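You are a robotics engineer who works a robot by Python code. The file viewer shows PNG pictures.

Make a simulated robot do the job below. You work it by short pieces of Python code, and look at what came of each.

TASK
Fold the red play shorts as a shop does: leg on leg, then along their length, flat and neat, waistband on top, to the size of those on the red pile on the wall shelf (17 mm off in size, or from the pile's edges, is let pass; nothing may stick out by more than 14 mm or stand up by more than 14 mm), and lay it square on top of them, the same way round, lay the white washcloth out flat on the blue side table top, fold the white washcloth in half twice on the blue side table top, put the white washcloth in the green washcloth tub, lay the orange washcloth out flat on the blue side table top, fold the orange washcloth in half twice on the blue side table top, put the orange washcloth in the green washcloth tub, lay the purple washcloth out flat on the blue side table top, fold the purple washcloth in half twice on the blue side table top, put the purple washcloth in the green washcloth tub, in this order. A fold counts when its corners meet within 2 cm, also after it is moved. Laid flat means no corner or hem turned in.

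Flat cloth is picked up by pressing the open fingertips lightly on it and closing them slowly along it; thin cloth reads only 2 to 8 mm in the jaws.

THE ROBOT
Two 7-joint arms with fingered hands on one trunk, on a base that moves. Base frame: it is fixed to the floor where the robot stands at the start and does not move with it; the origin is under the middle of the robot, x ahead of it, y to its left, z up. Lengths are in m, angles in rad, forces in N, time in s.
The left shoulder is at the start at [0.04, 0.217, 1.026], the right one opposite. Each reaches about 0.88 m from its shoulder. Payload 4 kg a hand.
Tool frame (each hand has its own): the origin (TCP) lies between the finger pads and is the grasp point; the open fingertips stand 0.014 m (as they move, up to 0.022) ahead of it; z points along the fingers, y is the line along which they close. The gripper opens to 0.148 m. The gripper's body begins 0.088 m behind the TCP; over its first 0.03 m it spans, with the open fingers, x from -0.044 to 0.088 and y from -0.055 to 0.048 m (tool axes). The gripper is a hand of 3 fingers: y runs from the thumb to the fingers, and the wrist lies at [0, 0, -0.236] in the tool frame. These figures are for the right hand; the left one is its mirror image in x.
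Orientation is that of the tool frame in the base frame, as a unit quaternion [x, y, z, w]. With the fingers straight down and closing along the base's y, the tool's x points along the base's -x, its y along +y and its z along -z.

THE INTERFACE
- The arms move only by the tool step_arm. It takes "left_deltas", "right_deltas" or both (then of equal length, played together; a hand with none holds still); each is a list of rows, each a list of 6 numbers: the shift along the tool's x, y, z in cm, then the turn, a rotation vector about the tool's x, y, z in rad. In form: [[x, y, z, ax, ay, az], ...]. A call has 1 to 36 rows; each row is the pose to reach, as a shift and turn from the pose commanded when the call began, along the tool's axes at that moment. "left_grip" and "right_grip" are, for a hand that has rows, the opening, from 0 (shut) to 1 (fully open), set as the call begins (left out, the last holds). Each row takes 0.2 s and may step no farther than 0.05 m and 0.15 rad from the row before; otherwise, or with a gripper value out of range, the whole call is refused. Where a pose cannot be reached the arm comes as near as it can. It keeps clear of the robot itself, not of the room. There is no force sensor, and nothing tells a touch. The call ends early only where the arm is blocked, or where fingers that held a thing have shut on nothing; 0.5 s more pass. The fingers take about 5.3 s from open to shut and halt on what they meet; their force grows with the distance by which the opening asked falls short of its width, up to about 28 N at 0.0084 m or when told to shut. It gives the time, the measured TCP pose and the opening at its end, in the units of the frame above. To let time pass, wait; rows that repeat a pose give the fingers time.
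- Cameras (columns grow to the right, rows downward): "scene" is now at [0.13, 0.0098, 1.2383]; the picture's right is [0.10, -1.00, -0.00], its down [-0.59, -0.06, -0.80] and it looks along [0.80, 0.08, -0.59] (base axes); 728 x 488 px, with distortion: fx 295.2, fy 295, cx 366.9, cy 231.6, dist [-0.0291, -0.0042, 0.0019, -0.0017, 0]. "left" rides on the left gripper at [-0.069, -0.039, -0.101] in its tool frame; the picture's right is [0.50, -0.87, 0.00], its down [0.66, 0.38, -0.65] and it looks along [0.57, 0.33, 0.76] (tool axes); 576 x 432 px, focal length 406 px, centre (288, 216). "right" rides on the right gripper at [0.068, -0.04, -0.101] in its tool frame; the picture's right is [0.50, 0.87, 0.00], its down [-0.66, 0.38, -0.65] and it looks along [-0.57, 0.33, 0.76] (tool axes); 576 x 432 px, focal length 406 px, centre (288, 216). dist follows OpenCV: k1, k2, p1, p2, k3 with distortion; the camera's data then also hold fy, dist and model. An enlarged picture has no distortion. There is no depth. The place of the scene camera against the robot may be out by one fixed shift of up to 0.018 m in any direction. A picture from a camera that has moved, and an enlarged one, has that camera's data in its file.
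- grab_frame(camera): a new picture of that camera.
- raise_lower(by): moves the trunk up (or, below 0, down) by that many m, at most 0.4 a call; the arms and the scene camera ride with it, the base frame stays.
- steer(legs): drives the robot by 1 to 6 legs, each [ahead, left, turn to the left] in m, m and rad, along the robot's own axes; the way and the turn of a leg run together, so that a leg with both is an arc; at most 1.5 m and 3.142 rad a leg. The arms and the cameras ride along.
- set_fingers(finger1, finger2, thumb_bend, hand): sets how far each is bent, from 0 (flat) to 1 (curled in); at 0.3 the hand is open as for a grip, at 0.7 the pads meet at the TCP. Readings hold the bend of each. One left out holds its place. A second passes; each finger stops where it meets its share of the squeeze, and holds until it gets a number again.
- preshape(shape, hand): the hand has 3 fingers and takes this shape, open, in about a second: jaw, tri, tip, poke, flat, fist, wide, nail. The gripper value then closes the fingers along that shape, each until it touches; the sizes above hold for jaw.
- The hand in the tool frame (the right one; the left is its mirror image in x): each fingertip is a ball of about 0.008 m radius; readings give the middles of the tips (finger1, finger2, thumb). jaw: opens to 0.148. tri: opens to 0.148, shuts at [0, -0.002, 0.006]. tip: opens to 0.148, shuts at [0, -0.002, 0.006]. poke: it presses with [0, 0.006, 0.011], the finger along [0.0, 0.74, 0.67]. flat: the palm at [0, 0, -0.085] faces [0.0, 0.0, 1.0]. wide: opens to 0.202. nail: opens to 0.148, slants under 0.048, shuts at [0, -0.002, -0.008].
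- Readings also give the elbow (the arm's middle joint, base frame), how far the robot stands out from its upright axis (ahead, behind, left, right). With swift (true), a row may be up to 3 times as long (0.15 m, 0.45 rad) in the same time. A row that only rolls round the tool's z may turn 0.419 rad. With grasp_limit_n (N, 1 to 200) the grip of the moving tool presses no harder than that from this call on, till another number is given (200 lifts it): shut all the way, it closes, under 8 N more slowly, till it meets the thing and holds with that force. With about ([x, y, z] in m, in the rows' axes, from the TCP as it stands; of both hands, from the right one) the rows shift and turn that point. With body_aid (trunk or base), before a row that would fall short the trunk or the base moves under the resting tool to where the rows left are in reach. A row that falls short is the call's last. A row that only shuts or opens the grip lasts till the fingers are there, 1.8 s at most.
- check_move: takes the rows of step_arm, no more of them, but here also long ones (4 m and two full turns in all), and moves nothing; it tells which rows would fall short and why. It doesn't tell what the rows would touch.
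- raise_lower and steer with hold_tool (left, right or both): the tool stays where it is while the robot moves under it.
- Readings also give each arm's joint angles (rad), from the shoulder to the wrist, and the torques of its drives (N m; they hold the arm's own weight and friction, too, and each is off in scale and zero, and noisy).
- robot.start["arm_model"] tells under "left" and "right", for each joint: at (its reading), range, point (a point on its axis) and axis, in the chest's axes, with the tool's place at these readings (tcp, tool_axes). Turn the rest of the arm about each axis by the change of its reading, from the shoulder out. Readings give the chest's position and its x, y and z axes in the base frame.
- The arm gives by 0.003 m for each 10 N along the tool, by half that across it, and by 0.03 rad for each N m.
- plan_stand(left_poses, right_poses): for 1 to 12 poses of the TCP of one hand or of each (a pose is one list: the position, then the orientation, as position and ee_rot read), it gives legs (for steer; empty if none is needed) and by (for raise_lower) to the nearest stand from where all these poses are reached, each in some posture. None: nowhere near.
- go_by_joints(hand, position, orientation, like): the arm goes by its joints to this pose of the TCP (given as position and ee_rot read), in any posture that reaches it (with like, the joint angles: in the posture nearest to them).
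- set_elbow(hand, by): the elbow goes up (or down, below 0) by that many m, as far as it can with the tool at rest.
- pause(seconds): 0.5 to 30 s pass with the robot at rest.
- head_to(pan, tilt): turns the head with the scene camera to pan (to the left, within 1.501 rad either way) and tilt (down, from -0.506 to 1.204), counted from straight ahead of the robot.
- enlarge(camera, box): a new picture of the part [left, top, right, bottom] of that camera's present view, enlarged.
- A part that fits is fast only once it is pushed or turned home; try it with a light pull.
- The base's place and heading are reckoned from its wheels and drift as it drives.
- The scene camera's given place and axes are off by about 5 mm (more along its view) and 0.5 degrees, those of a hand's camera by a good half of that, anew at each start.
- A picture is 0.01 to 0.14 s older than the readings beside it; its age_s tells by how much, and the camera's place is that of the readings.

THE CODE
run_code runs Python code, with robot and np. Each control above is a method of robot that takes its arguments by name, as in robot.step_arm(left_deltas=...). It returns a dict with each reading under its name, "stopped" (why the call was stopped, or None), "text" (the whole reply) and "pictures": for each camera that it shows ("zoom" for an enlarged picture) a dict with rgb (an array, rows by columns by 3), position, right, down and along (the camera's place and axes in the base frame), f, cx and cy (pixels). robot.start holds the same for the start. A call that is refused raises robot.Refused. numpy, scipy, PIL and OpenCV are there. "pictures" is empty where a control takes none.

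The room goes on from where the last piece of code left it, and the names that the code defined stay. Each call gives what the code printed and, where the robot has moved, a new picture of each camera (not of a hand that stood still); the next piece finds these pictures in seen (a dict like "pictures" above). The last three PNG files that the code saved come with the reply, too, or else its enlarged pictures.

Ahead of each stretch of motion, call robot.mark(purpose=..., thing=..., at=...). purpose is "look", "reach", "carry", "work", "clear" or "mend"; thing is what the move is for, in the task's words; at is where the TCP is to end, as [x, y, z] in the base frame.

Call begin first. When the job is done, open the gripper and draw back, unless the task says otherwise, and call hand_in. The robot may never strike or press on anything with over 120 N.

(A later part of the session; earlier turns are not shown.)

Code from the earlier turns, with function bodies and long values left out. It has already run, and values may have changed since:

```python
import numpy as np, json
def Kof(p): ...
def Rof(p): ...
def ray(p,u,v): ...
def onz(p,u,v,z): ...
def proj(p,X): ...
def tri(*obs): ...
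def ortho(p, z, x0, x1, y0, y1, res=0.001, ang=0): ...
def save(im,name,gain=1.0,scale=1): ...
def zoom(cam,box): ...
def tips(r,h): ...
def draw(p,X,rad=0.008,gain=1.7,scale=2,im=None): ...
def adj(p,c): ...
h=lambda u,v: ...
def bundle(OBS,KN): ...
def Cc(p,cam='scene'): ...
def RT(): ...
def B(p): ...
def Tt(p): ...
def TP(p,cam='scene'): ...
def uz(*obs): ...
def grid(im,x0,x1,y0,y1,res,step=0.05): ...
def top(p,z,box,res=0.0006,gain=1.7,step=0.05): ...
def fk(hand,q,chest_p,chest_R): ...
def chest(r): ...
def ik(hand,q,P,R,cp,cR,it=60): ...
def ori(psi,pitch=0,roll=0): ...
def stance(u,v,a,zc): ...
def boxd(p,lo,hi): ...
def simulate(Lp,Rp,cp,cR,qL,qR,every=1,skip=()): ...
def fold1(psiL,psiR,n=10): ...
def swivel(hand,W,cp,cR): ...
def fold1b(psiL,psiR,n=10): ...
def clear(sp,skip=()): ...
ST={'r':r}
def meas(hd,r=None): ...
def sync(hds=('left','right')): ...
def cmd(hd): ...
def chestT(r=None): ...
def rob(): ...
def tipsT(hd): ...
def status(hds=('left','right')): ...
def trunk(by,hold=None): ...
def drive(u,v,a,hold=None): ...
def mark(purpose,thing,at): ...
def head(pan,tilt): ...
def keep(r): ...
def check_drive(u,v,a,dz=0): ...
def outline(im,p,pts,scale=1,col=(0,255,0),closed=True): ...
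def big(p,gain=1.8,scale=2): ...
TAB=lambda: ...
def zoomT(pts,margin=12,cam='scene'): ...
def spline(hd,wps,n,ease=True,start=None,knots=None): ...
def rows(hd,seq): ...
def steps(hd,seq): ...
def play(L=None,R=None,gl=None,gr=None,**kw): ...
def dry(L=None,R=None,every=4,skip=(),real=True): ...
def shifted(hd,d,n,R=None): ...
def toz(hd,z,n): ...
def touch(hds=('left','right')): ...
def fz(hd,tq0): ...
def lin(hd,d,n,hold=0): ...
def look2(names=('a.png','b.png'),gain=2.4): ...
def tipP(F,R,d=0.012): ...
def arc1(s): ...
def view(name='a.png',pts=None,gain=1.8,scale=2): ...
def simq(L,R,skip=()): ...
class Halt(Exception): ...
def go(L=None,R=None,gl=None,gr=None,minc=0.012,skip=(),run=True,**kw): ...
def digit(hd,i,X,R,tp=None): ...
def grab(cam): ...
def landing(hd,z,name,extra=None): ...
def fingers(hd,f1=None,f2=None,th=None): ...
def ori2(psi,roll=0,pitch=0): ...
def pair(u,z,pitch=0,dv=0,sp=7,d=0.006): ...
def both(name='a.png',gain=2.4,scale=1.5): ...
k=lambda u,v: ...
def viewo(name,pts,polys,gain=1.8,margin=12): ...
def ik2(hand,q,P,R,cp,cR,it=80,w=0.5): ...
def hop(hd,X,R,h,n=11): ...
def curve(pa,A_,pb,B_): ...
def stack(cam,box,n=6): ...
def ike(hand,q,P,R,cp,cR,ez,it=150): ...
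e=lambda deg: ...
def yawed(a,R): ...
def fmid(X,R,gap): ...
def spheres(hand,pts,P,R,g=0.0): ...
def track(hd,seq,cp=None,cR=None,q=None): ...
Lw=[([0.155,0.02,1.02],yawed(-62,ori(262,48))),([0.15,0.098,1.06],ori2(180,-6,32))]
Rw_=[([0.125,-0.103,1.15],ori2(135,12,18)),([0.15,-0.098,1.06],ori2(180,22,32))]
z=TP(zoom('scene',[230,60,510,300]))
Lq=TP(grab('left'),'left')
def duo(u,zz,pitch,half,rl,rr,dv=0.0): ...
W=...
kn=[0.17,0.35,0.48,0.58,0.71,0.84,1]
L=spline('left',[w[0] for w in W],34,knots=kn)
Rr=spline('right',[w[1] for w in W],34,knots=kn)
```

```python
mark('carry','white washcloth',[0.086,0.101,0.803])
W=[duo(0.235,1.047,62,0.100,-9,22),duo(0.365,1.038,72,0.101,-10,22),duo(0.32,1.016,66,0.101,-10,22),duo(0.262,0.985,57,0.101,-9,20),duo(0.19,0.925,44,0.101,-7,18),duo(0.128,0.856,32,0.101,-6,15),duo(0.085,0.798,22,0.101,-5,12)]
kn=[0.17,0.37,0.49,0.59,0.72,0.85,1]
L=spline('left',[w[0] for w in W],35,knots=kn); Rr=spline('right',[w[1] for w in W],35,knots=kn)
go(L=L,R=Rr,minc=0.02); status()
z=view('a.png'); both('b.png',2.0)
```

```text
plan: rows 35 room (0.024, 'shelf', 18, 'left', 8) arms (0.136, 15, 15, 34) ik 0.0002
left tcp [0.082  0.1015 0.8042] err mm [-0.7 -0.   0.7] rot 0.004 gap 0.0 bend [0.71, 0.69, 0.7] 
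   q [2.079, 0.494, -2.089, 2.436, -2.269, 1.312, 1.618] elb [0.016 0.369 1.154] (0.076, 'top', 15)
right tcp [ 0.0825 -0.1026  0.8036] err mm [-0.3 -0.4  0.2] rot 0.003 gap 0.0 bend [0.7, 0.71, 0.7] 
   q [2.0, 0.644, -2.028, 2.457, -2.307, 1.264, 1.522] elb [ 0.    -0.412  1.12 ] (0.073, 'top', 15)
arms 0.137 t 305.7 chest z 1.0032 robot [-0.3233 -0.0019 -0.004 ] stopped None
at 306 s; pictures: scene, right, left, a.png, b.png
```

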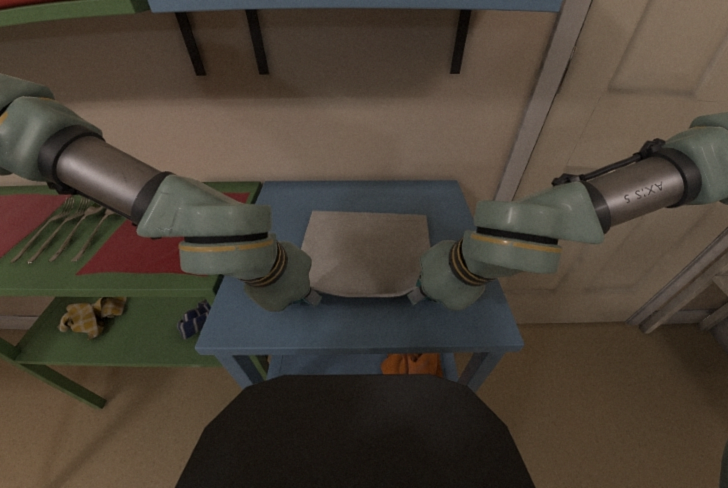

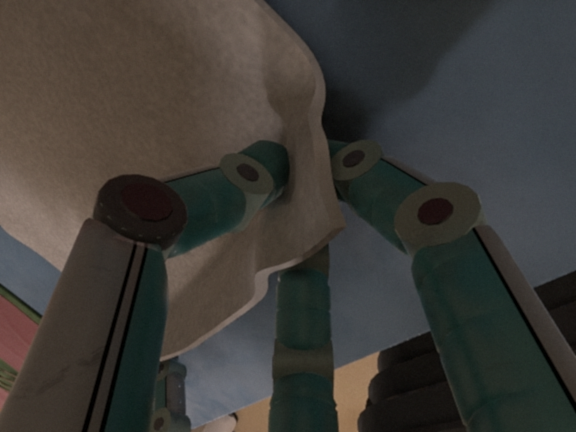

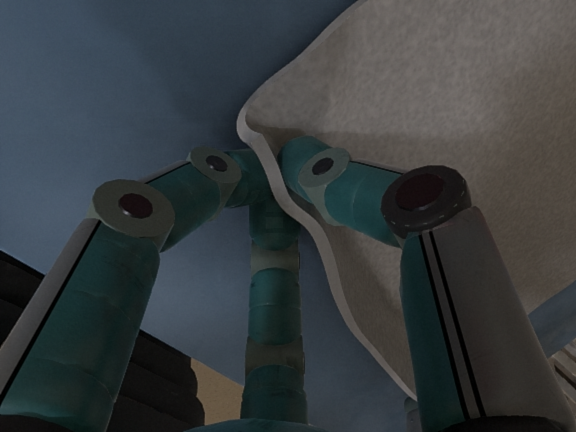

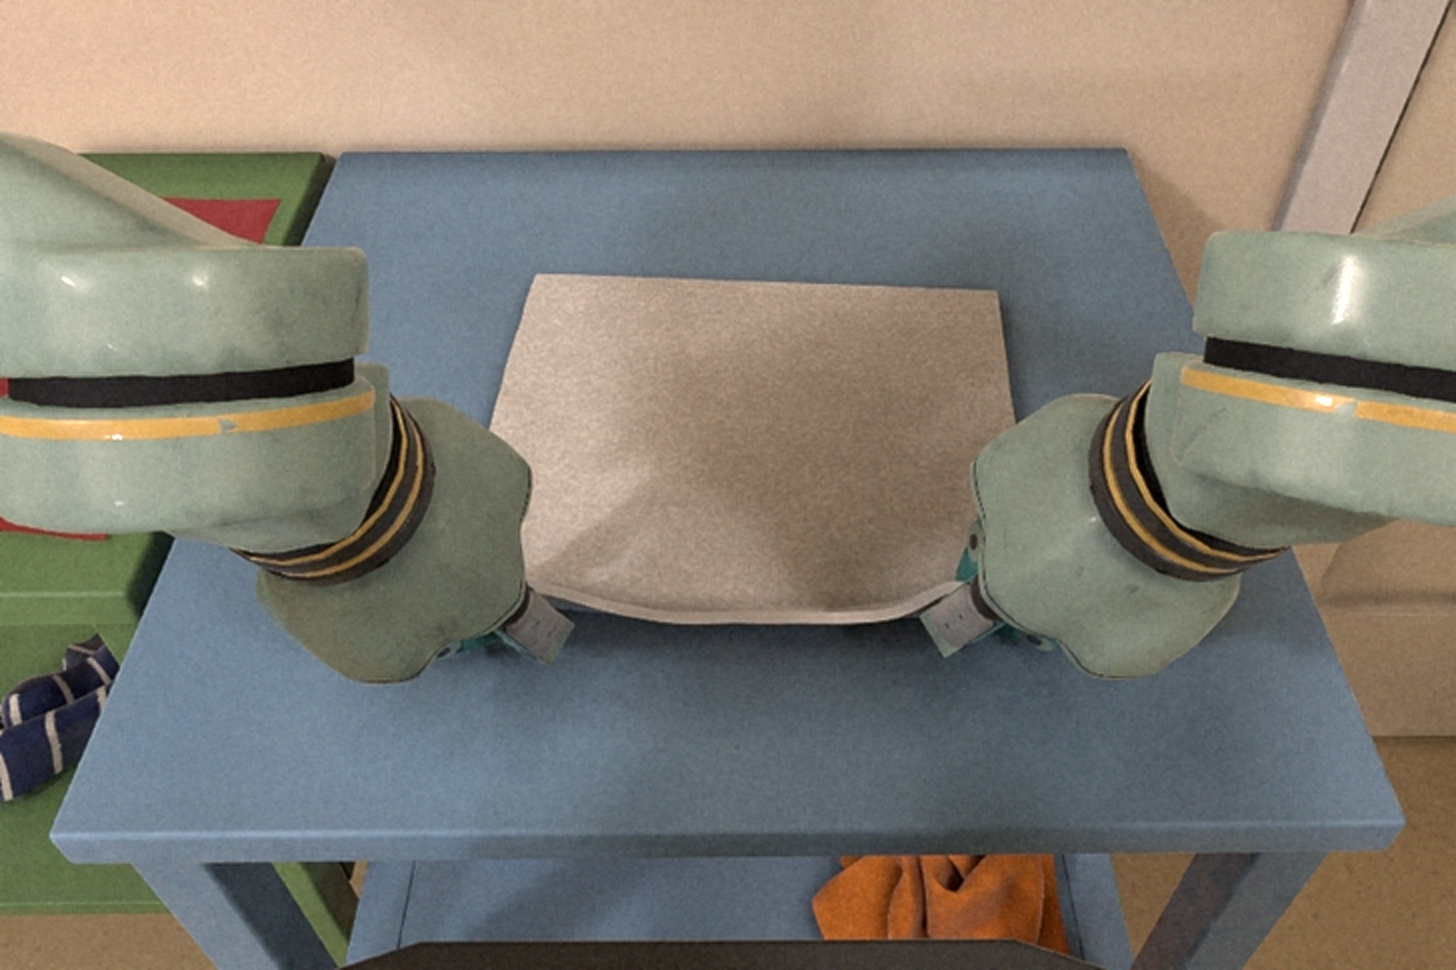

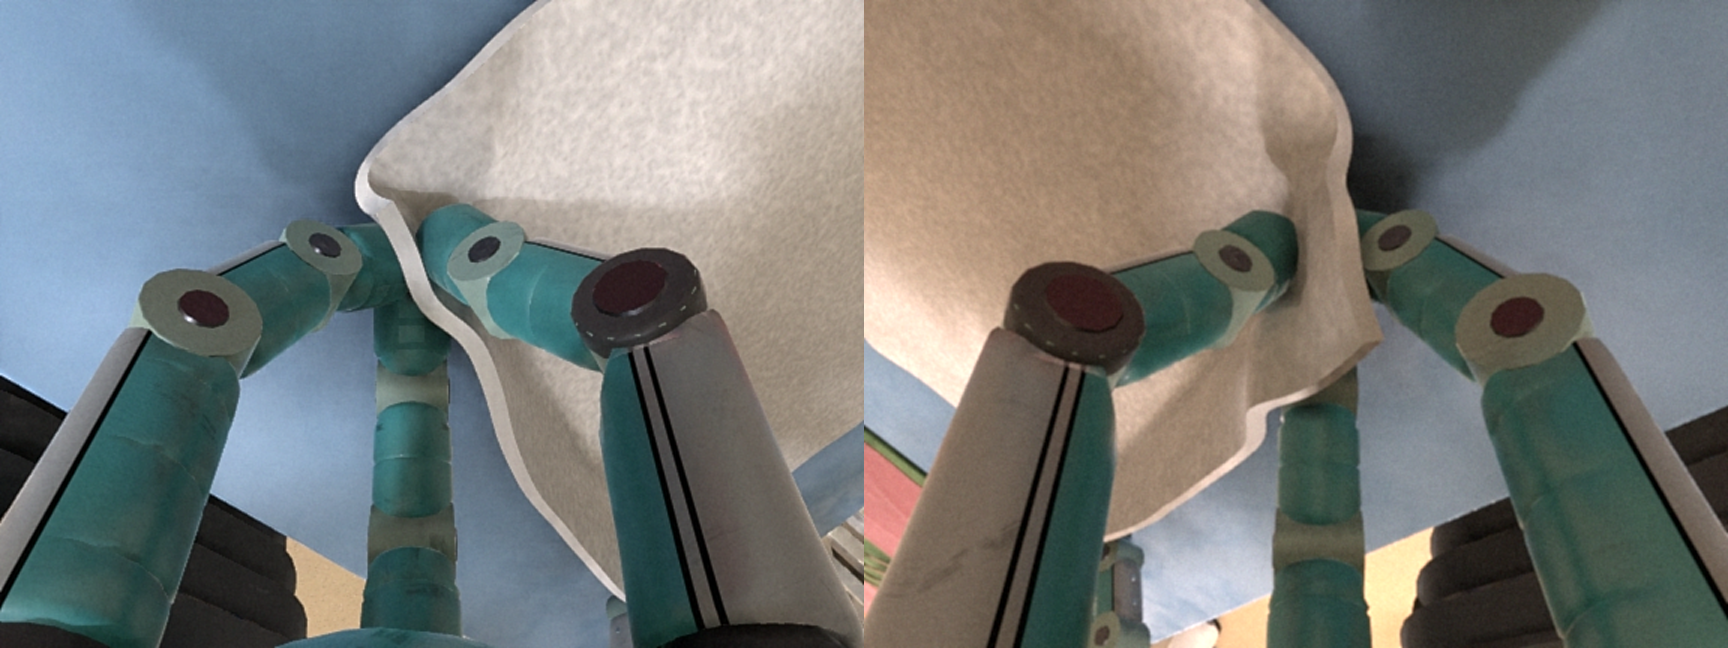

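```python
mark('clear','white washcloth',[0.12,0.125,0.87])
W=[duo(0.062,0.801,14,0.106,-4,7),duo(0.062,0.825,12,0.112,-4,6),duo(0.115,0.87,6,0.13,-5,5)]
kn=[0.48,0.66,1]
L=spline('left',[w[0] for w in W],15,knots=kn); Rr=spline('right',[w[1] for w in W],15,knots=kn)
go(L=L,R=Rr,gl=0.04,gr=0.04); status()
z=view('a.png'); both('b.png',2.0)
```

```text
plan: rows 15 room (0.074, 'top', 15, 'right', 0) arms (0.133, 15, 15, 3) ik 0.0002
left tcp [0.1135 0.1308 0.8769] err mm [-0.9  0.2  1. ] rot 0.003 gap 0.0418 bend [0.59, 0.59, 0.59] 
   q [2.192, 0.602, -2.018, 2.066, -1.634, 1.393, 0.92] elb [-0.018  0.404  1.178] (0.103, 'shelf', 12)
right tcp [ 0.1135 -0.1303  0.8765] err mm [-0.9  0.2  0.6] rot 0.003 gap 0.042 bend [0.59, 0.59, 0.58] 
   q [2.157, 0.625, -1.976, 2.065, -1.669, 1.44, 0.897] elb [-0.019 -0.405  1.167] (0.104, 'shelf', 12)
arms 0.180 t 309.2 chest z 1.0035 robot [-0.3233 -0.0019 -0.004 ] stopped None
at 309 s; pictures: scene, right, left, a.png, b.png
```

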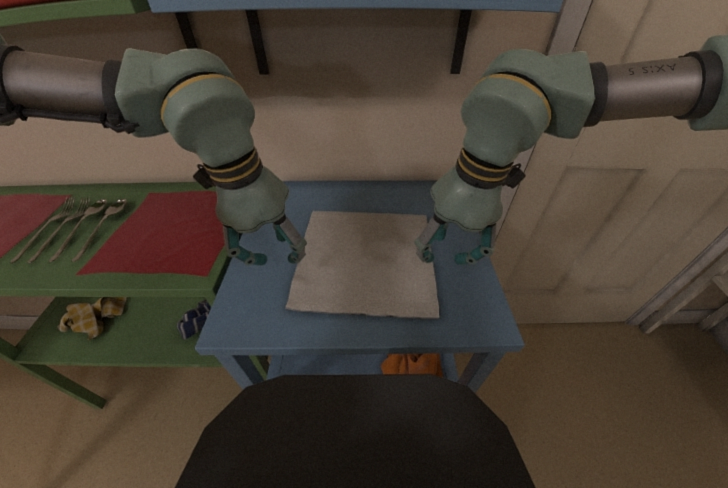

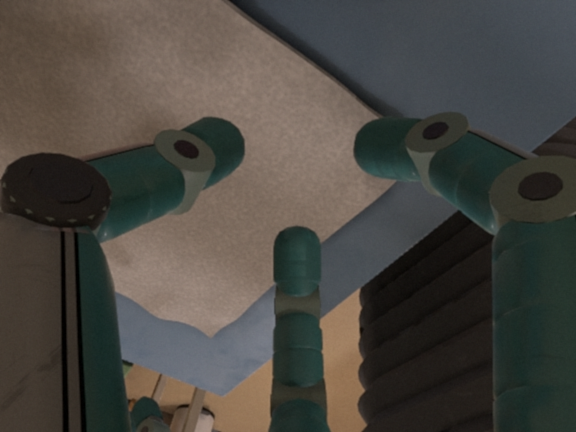

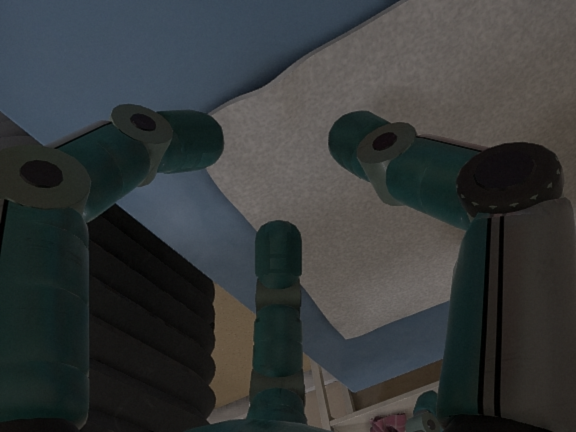

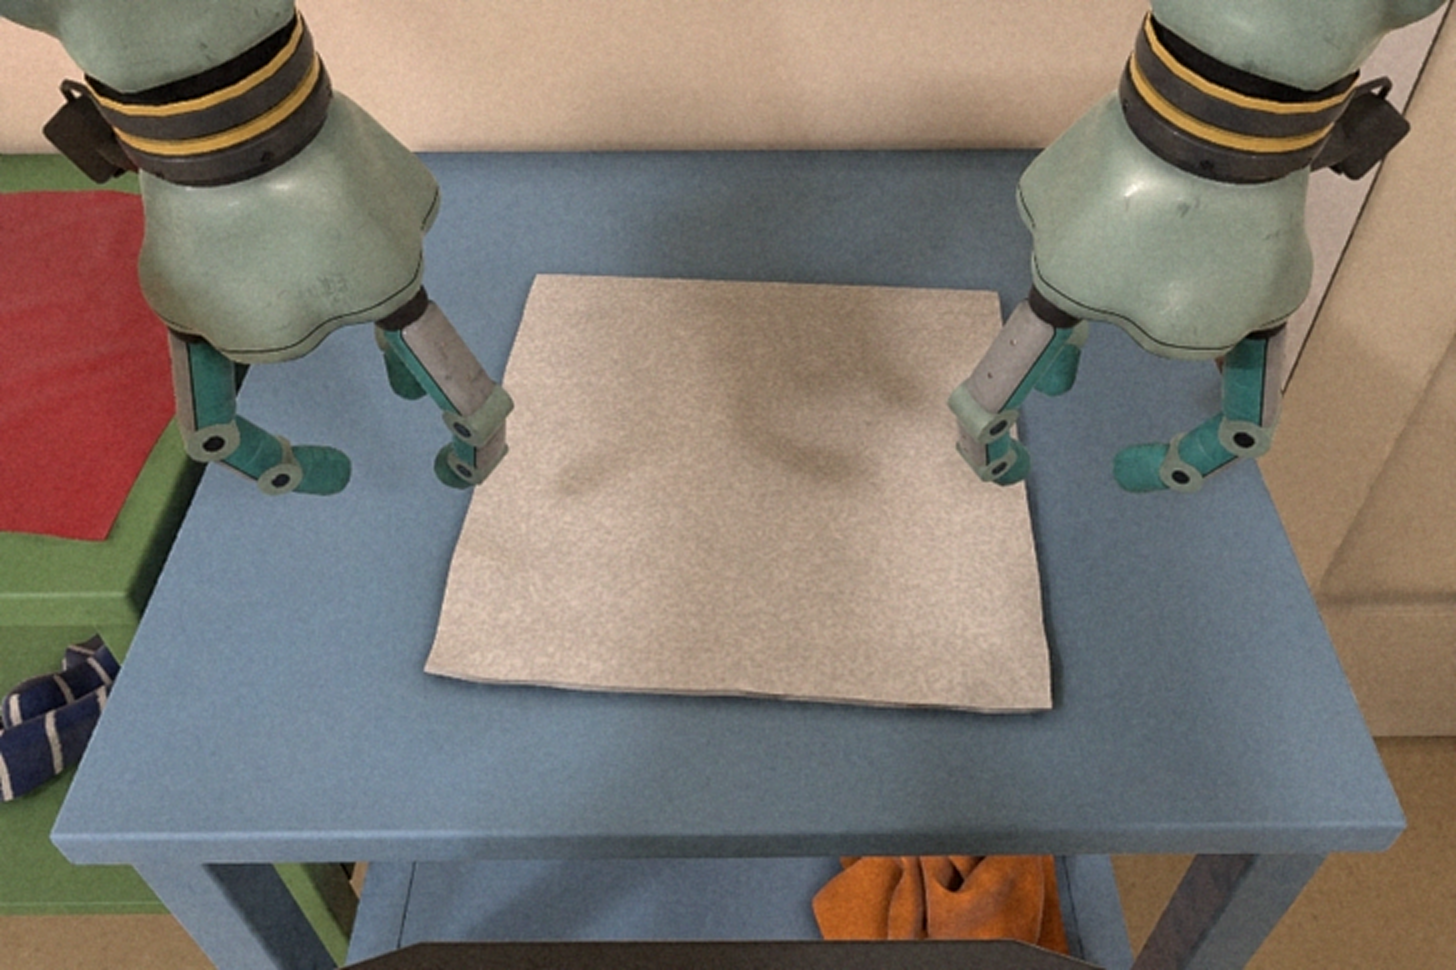

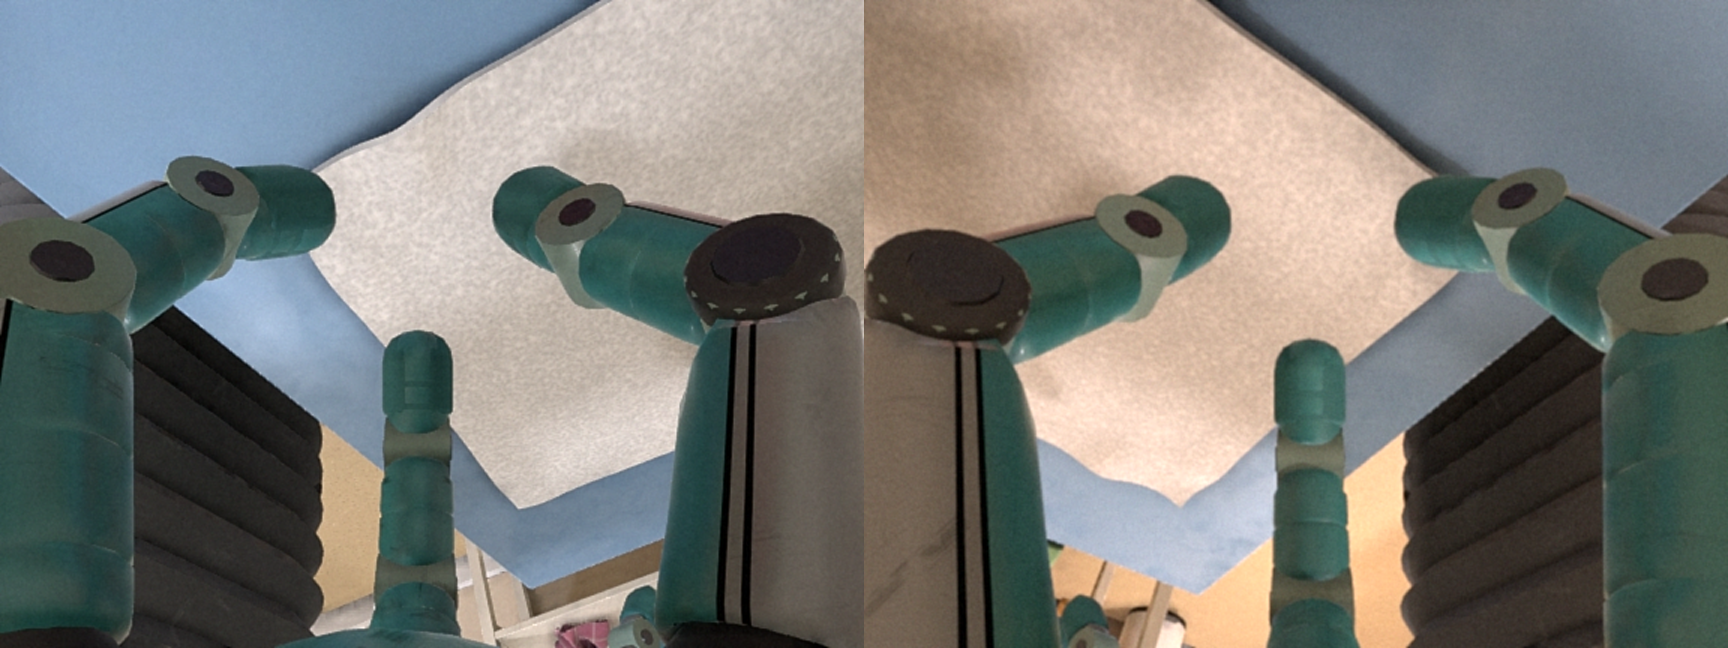

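```python
Lq=TP(grab('left'),'left'); Rq=TP(grab('right'),'right')
print('near right',tri((z,*h(1052,708)),(Lq,*k(519,508)))); print('near left',tri((z,*h(425,670)),(Rq,*k(1180-864,507))))
print('table corners',[np.round(onz(z,*h(*p),0.78),4) for p in[(52,833),(1404,822),(342,153),(1127,149)]])
print('table corners by hand cams',onz(Lq,*k(528,587),0.78),onz(Rq,*k(1203-864,594),0.78))
ZC=0.784
NL,NR,FL,FR=[onz(z,*h(*p),ZC) for p in[(425,670),(1052,708),(538,274),(997,291)]]
print(NL,NR,FL,FR); print([round(float(np.linalg.norm(a-b)),4) for a,b in((NL,NR),(FL,FR),(NL,FL),(NR,FR))])
save(top(z,ZC,(0.0,0.40,-0.2,0.2),0.0005,1.8),'a.png')
```

```text
near right (array([ 0.0459, -0.1279,  0.7825]), [0.0005, 0.0005])
near left (array([0.0623, 0.1258, 0.7893]), [0.0014, 0.0014])
table corners [array([-0.0013,  0.2533,  0.78  ]), array([-0.0016, -0.2513,  0.78  ]), array([0.4464, 0.2536, 0.78  ]), array([ 0.4463, -0.2518,  0.78  ])]
table corners by hand cams [ 0.0026 -0.2419  0.78  ] [-0.0055  0.2515  0.78  ]
[0.0642 0.1266 0.784 ] [ 0.0446 -0.1272  0.784 ] [0.3184 0.1116 0.784 ] [ 0.3013 -0.1449  0.784 ]
[0.2545, 0.257, 0.2547, 0.2573]
at 309 s; pictures: a.png
```

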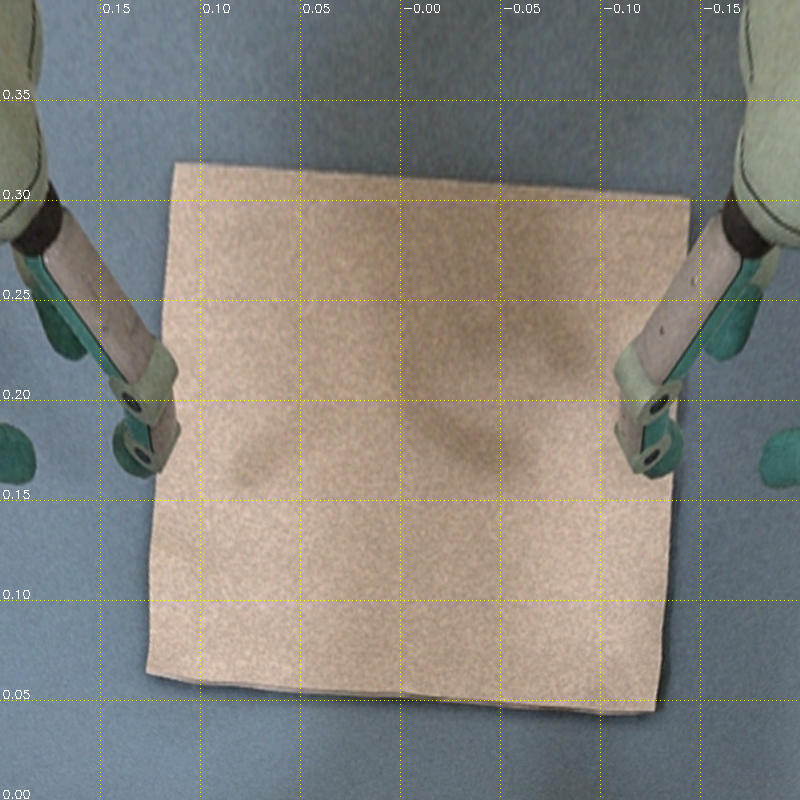

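```python
NL=np.array([0.0625,0.126,ZC])
def midline(NL,NR,FL,FR,inset):
    a=(NL+FL)/2; b=(NR+FR)/2; t=(a-b)/np.linalg.norm(a-b); ang=np.degrees(np.arctan2(t[1],t[0]))-90
    return a-inset*t,b+inset*t,ang
ML,MR,ang=midline(NL,NR,FL,FR,0.04); ML[0]+=0.002; MR[0]+=0.002; print(ML,MR,ang)
mark('reach','white washcloth',[ML[0]-0.02,ML[1],0.795])
fingers('left',0.685,0.685,0.50); fingers('right',0.685,0.685,0.50)
def astride(hd,M,R,zb):
    t=np.array(ST['r'][hd+'_fingertips']); m=((t[0]+t[1])/2+t[2])/2; m[2]=0.006
    return (np.array([M[0],M[1],zb])-R@m,R)
print(ST['r']['left_fingertips'],ST['r']['right_fingertips'])
Rf=ori(180+ang); seqs={}
for hd,M in(('left',ML),('right',MR)):
    seqs[hd]=spline(hd,[astride(hd,M,Rf,0.815),astride(hd,M,Rf,0.7888)],11,knots=[0.62,1])
tq={hd:np.array(ST['r'][hd+'_joint torques']) for hd in seqs}
go(L=seqs['left'],R=seqs['right']); touch(); status()
z=view('a.png'); both('b.png',2.0)
```

```text
[0.1897 0.0789 0.784 ] [ 0.1777 -0.0961  0.784 ] -3.9339785376668033
[[-0.0092, 0.0067, 0.0066], [0.0097, 0.0052, 0.0059], [-0.0004, -0.0457, 0.006]] [[0.0114, 0.0071, 0.0059], [-0.0101, 0.0065, 0.006], [0.0003, -0.0455, 0.0055]]
plan: rows 11 room (0.068, 'shelf', 12, 'left', 4) arms (0.065, 12, 12, 6) ik 0.0001
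  left zc 0.7948 err [-0.5  0.2  2.7] rot [ 0.003 -0.003 -0.   ] tips z [0.7909 0.7916 0.7916] gap 0.0372 tq [16.08, -0.65, 5.19, -2.3, -0.02]
  right zc 0.7948 err [-0.4  0.4  2.3] rot [0.003 0.    0.003] tips z [0.7912 0.7914 0.7916] gap 0.0367 tq [19.45, -0.37, 7.09, -3.02, -0.04]
left tcp [0.1694 0.0803 0.7975] err mm [-0.5  0.2  2.7] rot 0.004 gap 0.0372 bend [0.68, 0.68, 0.5] 
   q [1.988, 0.333, -2.086, 1.723, -1.609, 1.386, 0.757] elb [0.047 0.314 1.134] (0.077, 'top', 15)
right tcp [ 0.158  -0.0939  0.7971] err mm [-0.4  0.4  2.3] rot 0.004 gap 0.0367 bend [0.68, 0.68, 0.5] 
   q [1.974, 0.401, -2.053, 1.791, -1.663, 1.415, 0.895] elb [ 0.039 -0.332  1.128] (0.077, 'top', 15)
arms 0.064 t 313.5 chest z 1.0035 robot [-0.3233 -0.0019 -0.004 ] stopped None
at 314 s; pictures: scene, right, left, a.png, b.png
```

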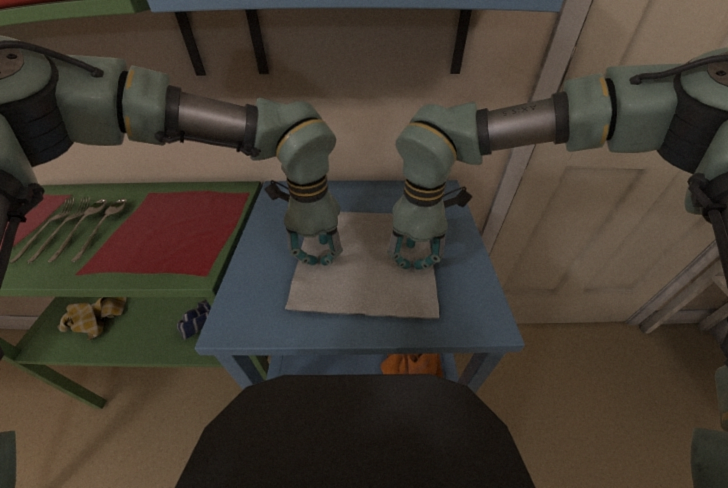

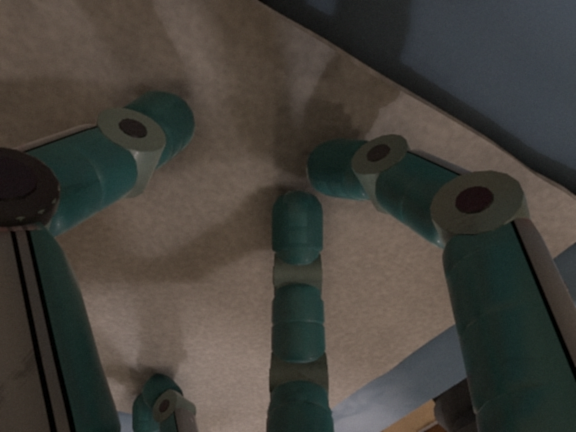

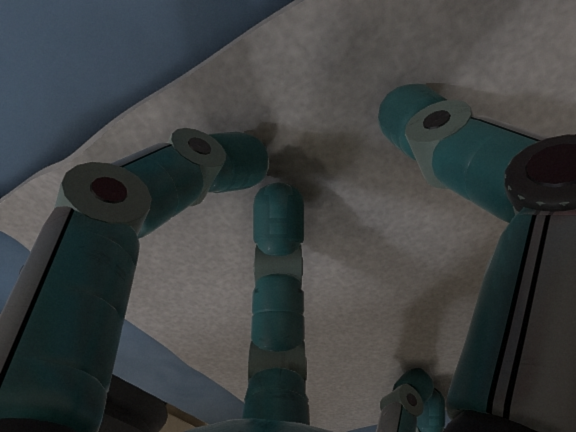

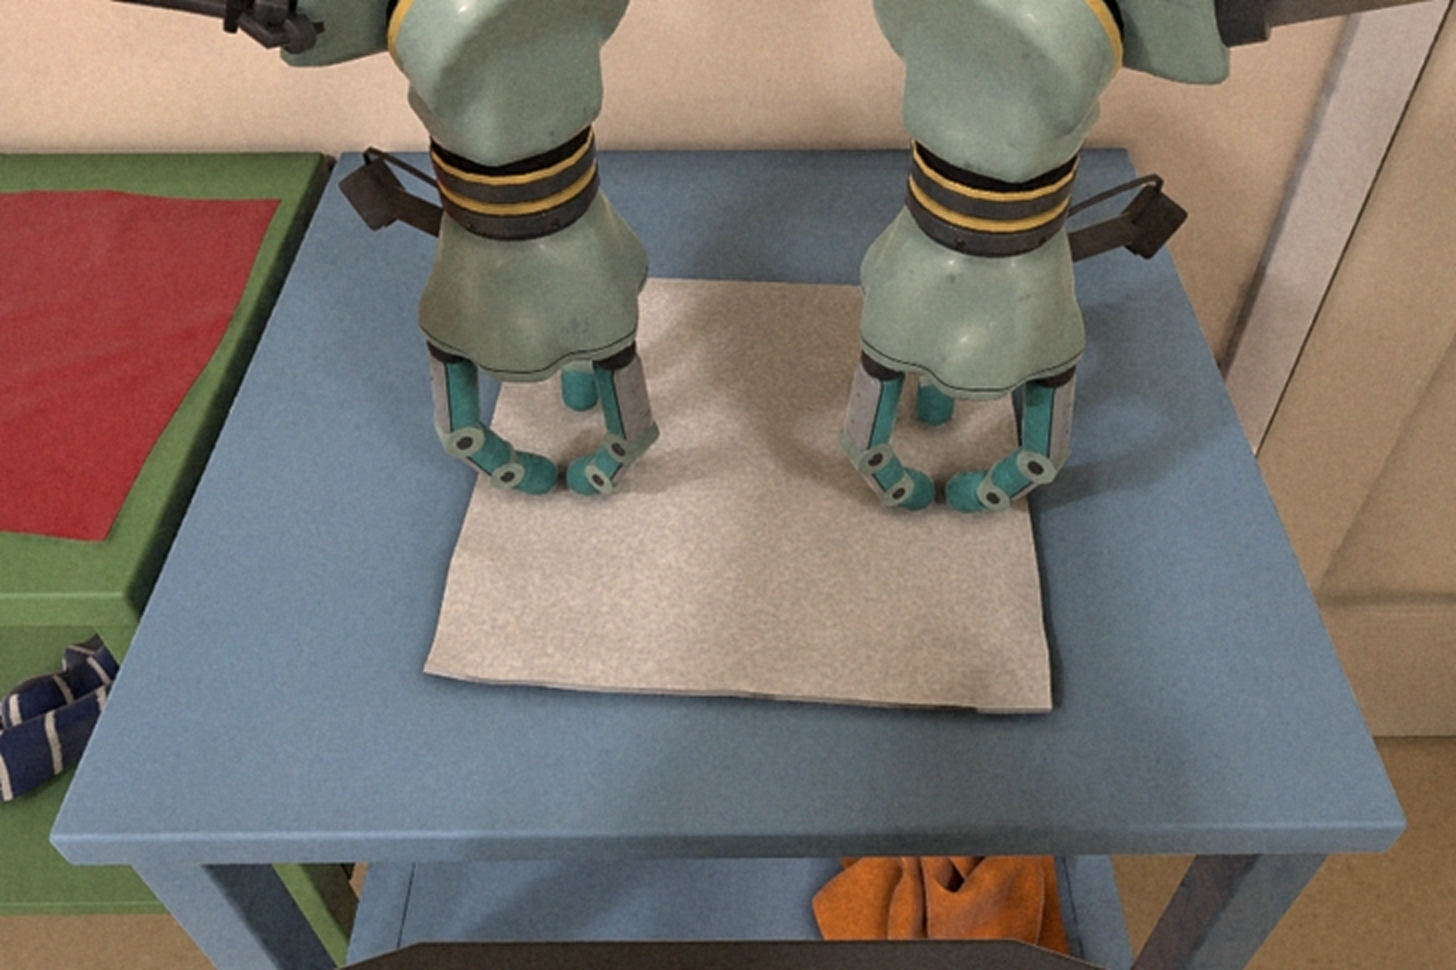

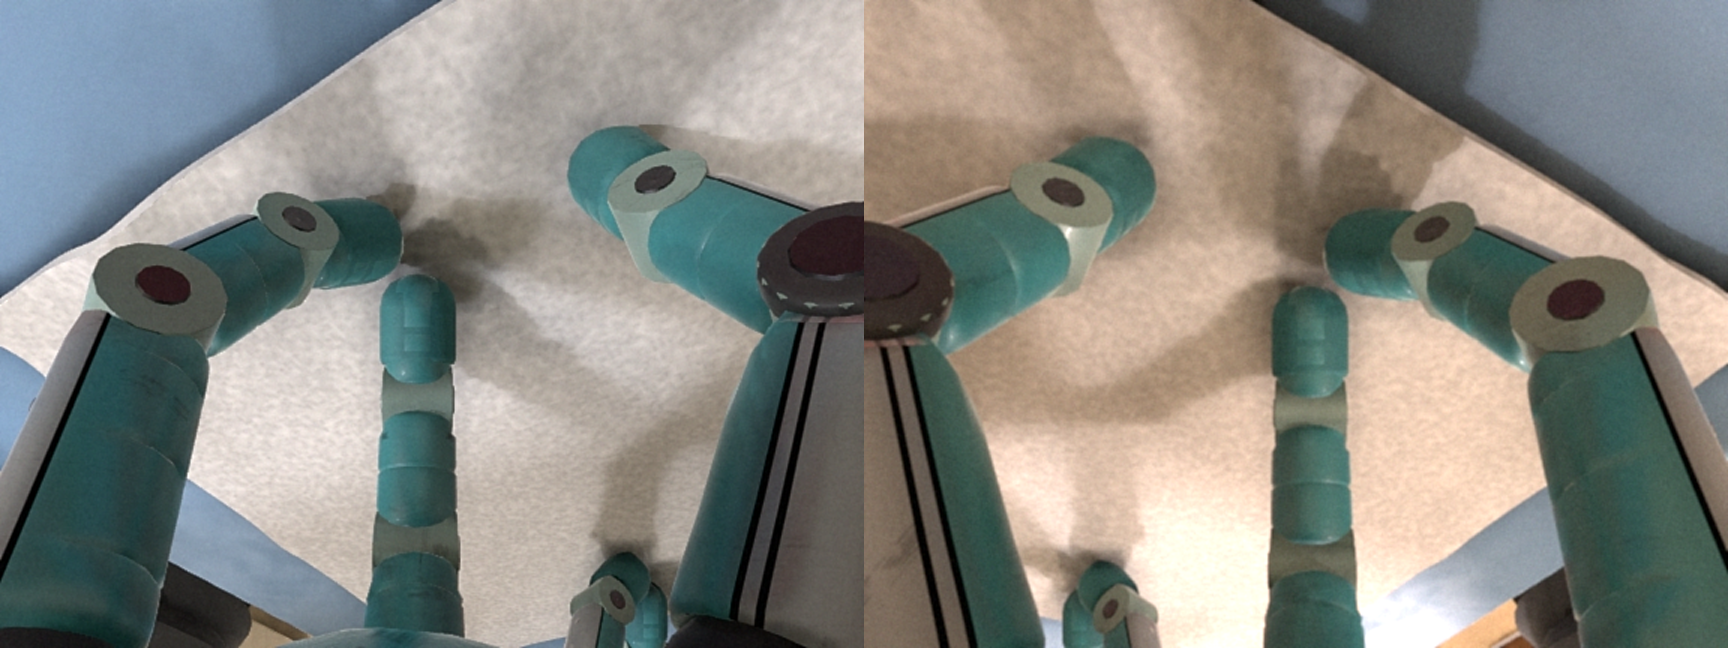

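```python
mark('work','white washcloth',meas('left')[0])
fingers('left',None,None,0.60); print(ST['r']['left_bend'])
fingers('right',0.71,0.71,0.73); print(ST['r']['right_bend'])
fingers('left',0.71,0.71,0.73); touch(); print(ST['r']['left_bend'],ST['r']['right_bend'])
z=view('a.png'); both('b.png',2.0)
```

```text
[0.68, 0.68, 0.6]
[0.7, 0.7, 0.69]
  left zc 0.7948 err [ 0.8 -0.5  3.3] rot [ 0.002 -0.007 -0.   ] tips z [0.7924 0.7924 0.7916] gap 0.0046 tq [15.63, -0.41, 4.62, -1.32, 0.39]
  right zc 0.7948 err [0.8 0.5 2.6] rot [ 0.003 -0.003  0.003] tips z [0.7923 0.7916 0.7905] gap 0.0037 tq [18.72, 0.21, 6.76, -1.66, 0.45]
[0.69, 0.69, 0.7] [0.7, 0.7, 0.69]
at 316 s; pictures: scene, right, left, a.png, b.png
```

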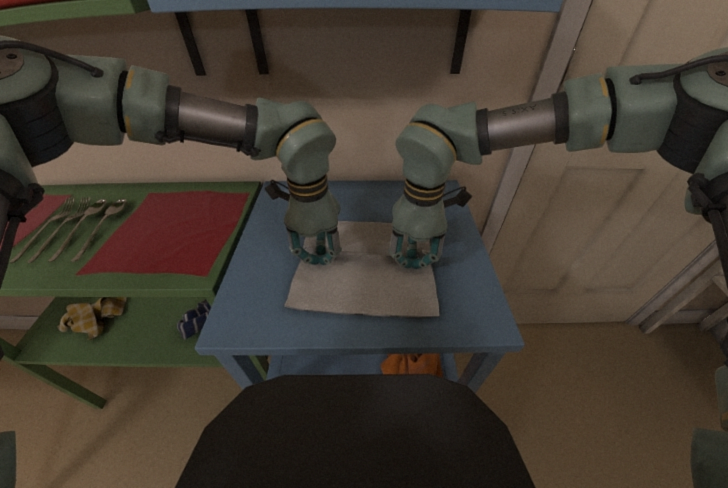

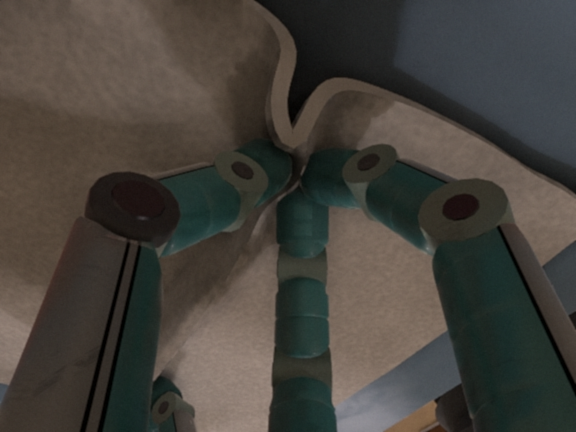

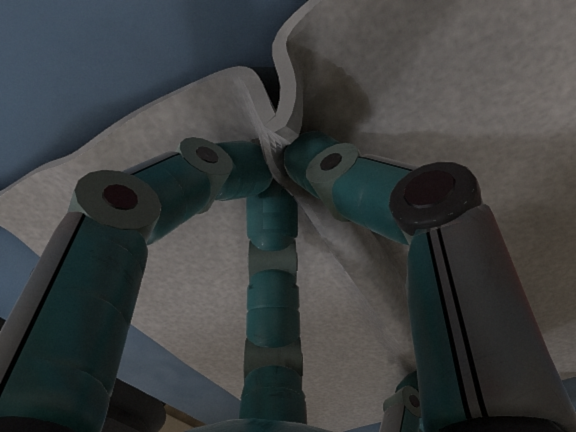

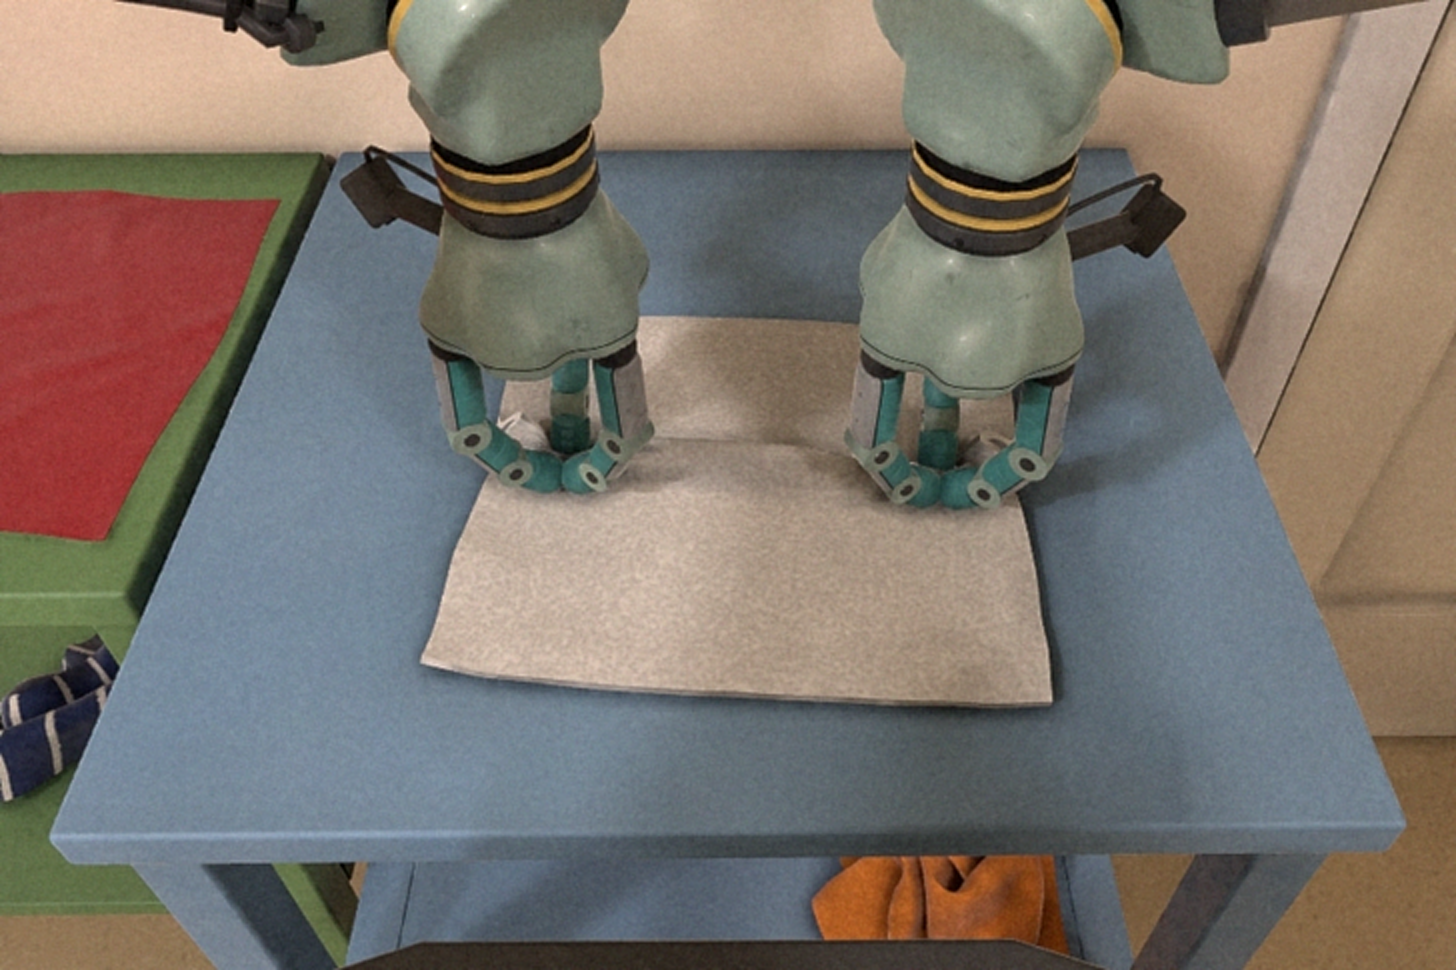

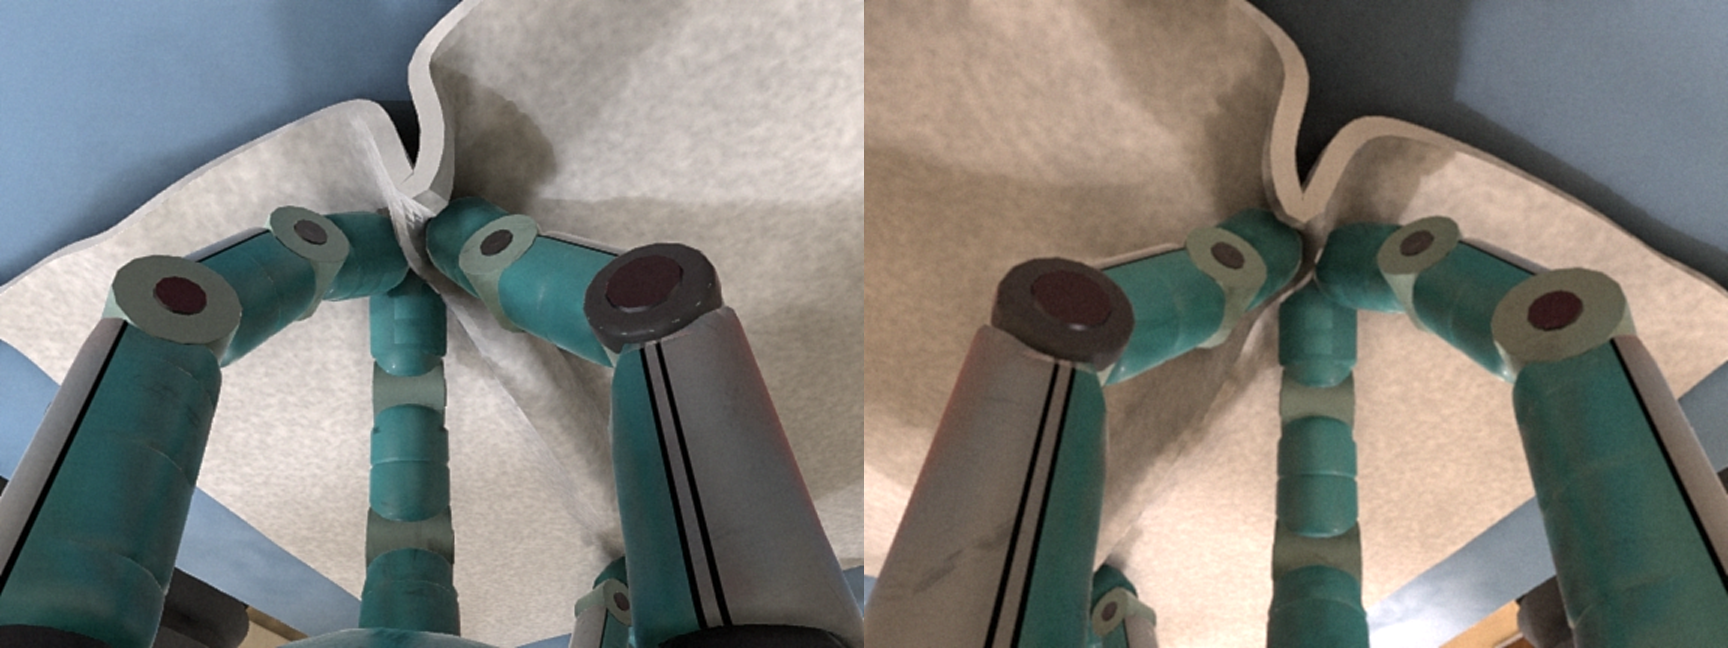

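```python
PL,PR=cmd('left')[0],cmd('right')[0]; half=np.linalg.norm(PL-PR)/2+0.0005; vc=(PL[1]+PR[1])/2; print(half,vc)
def duo2(u,zz,pitch,yaw,vc,half,sp=0):
    c=np.array([u,vc,zz]); t=e(90+yaw)
    return tipP(c+half*t,yawed(yaw,ori2(180,-sp,pitch)),0.006),tipP(c-half*t,yawed(yaw,ori2(180,sp,pitch)),0.006)
mark('work','white washcloth',[0.095,0.087,0.805])
W=[duo2(0.166,0.812,2,ang,vc,half),duo2(0.195,0.872,17,-2.5,vc,half),duo2(0.238,0.918,31,-1,vc,half),duo2(0.203,0.896,30,0,0,half),duo2(0.152,0.858,28,0,0,half),duo2(0.097,0.801,26,0,0,half)]
kn=[0.13,0.32,0.5,0.64,0.79,1]
L=spline('left',[w[0] for w in W],27,knots=kn); Rr=spline('right',[w[1] for w in W],27,knots=kn)
go(L=L,R=Rr,minc=0.02); status()
z=view('a.png'); both('b.png',2.0)
```

```text
0.08793949088589531 -0.0070866310415747535
plan: rows 27 room (0.061, 'shelf', 12, 'left', 11) arms (0.065, 12, 12, 0) ik 0.0001
left tcp [0.0937 0.0882 0.8073] err mm [-0.7  0.2  0.9] rot 0.004 gap 0.0042 bend [0.69, 0.69, 0.7] 
   q [2.121, 0.344, -2.121, 2.403, -2.306, 1.381, 1.717] elb [0.026 0.318 1.174] (0.076, 'top', 15)
right tcp [ 0.0942 -0.0878  0.8067] err mm [-0.2  0.2  0.3] rot 0.004 gap 0.0035 bend [0.7, 0.7, 0.69] 
   q [2.089, 0.379, -2.093, 2.405, -2.321, 1.415, 1.672] elb [ 0.025 -0.325  1.163] (0.076, 'top', 15)
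arms 0.066 t 322.4 chest z 1.0025 robot [-0.3233 -0.0019 -0.004 ] stopped None
at 322 s; pictures: scene, right, left, a.png, b.png
```

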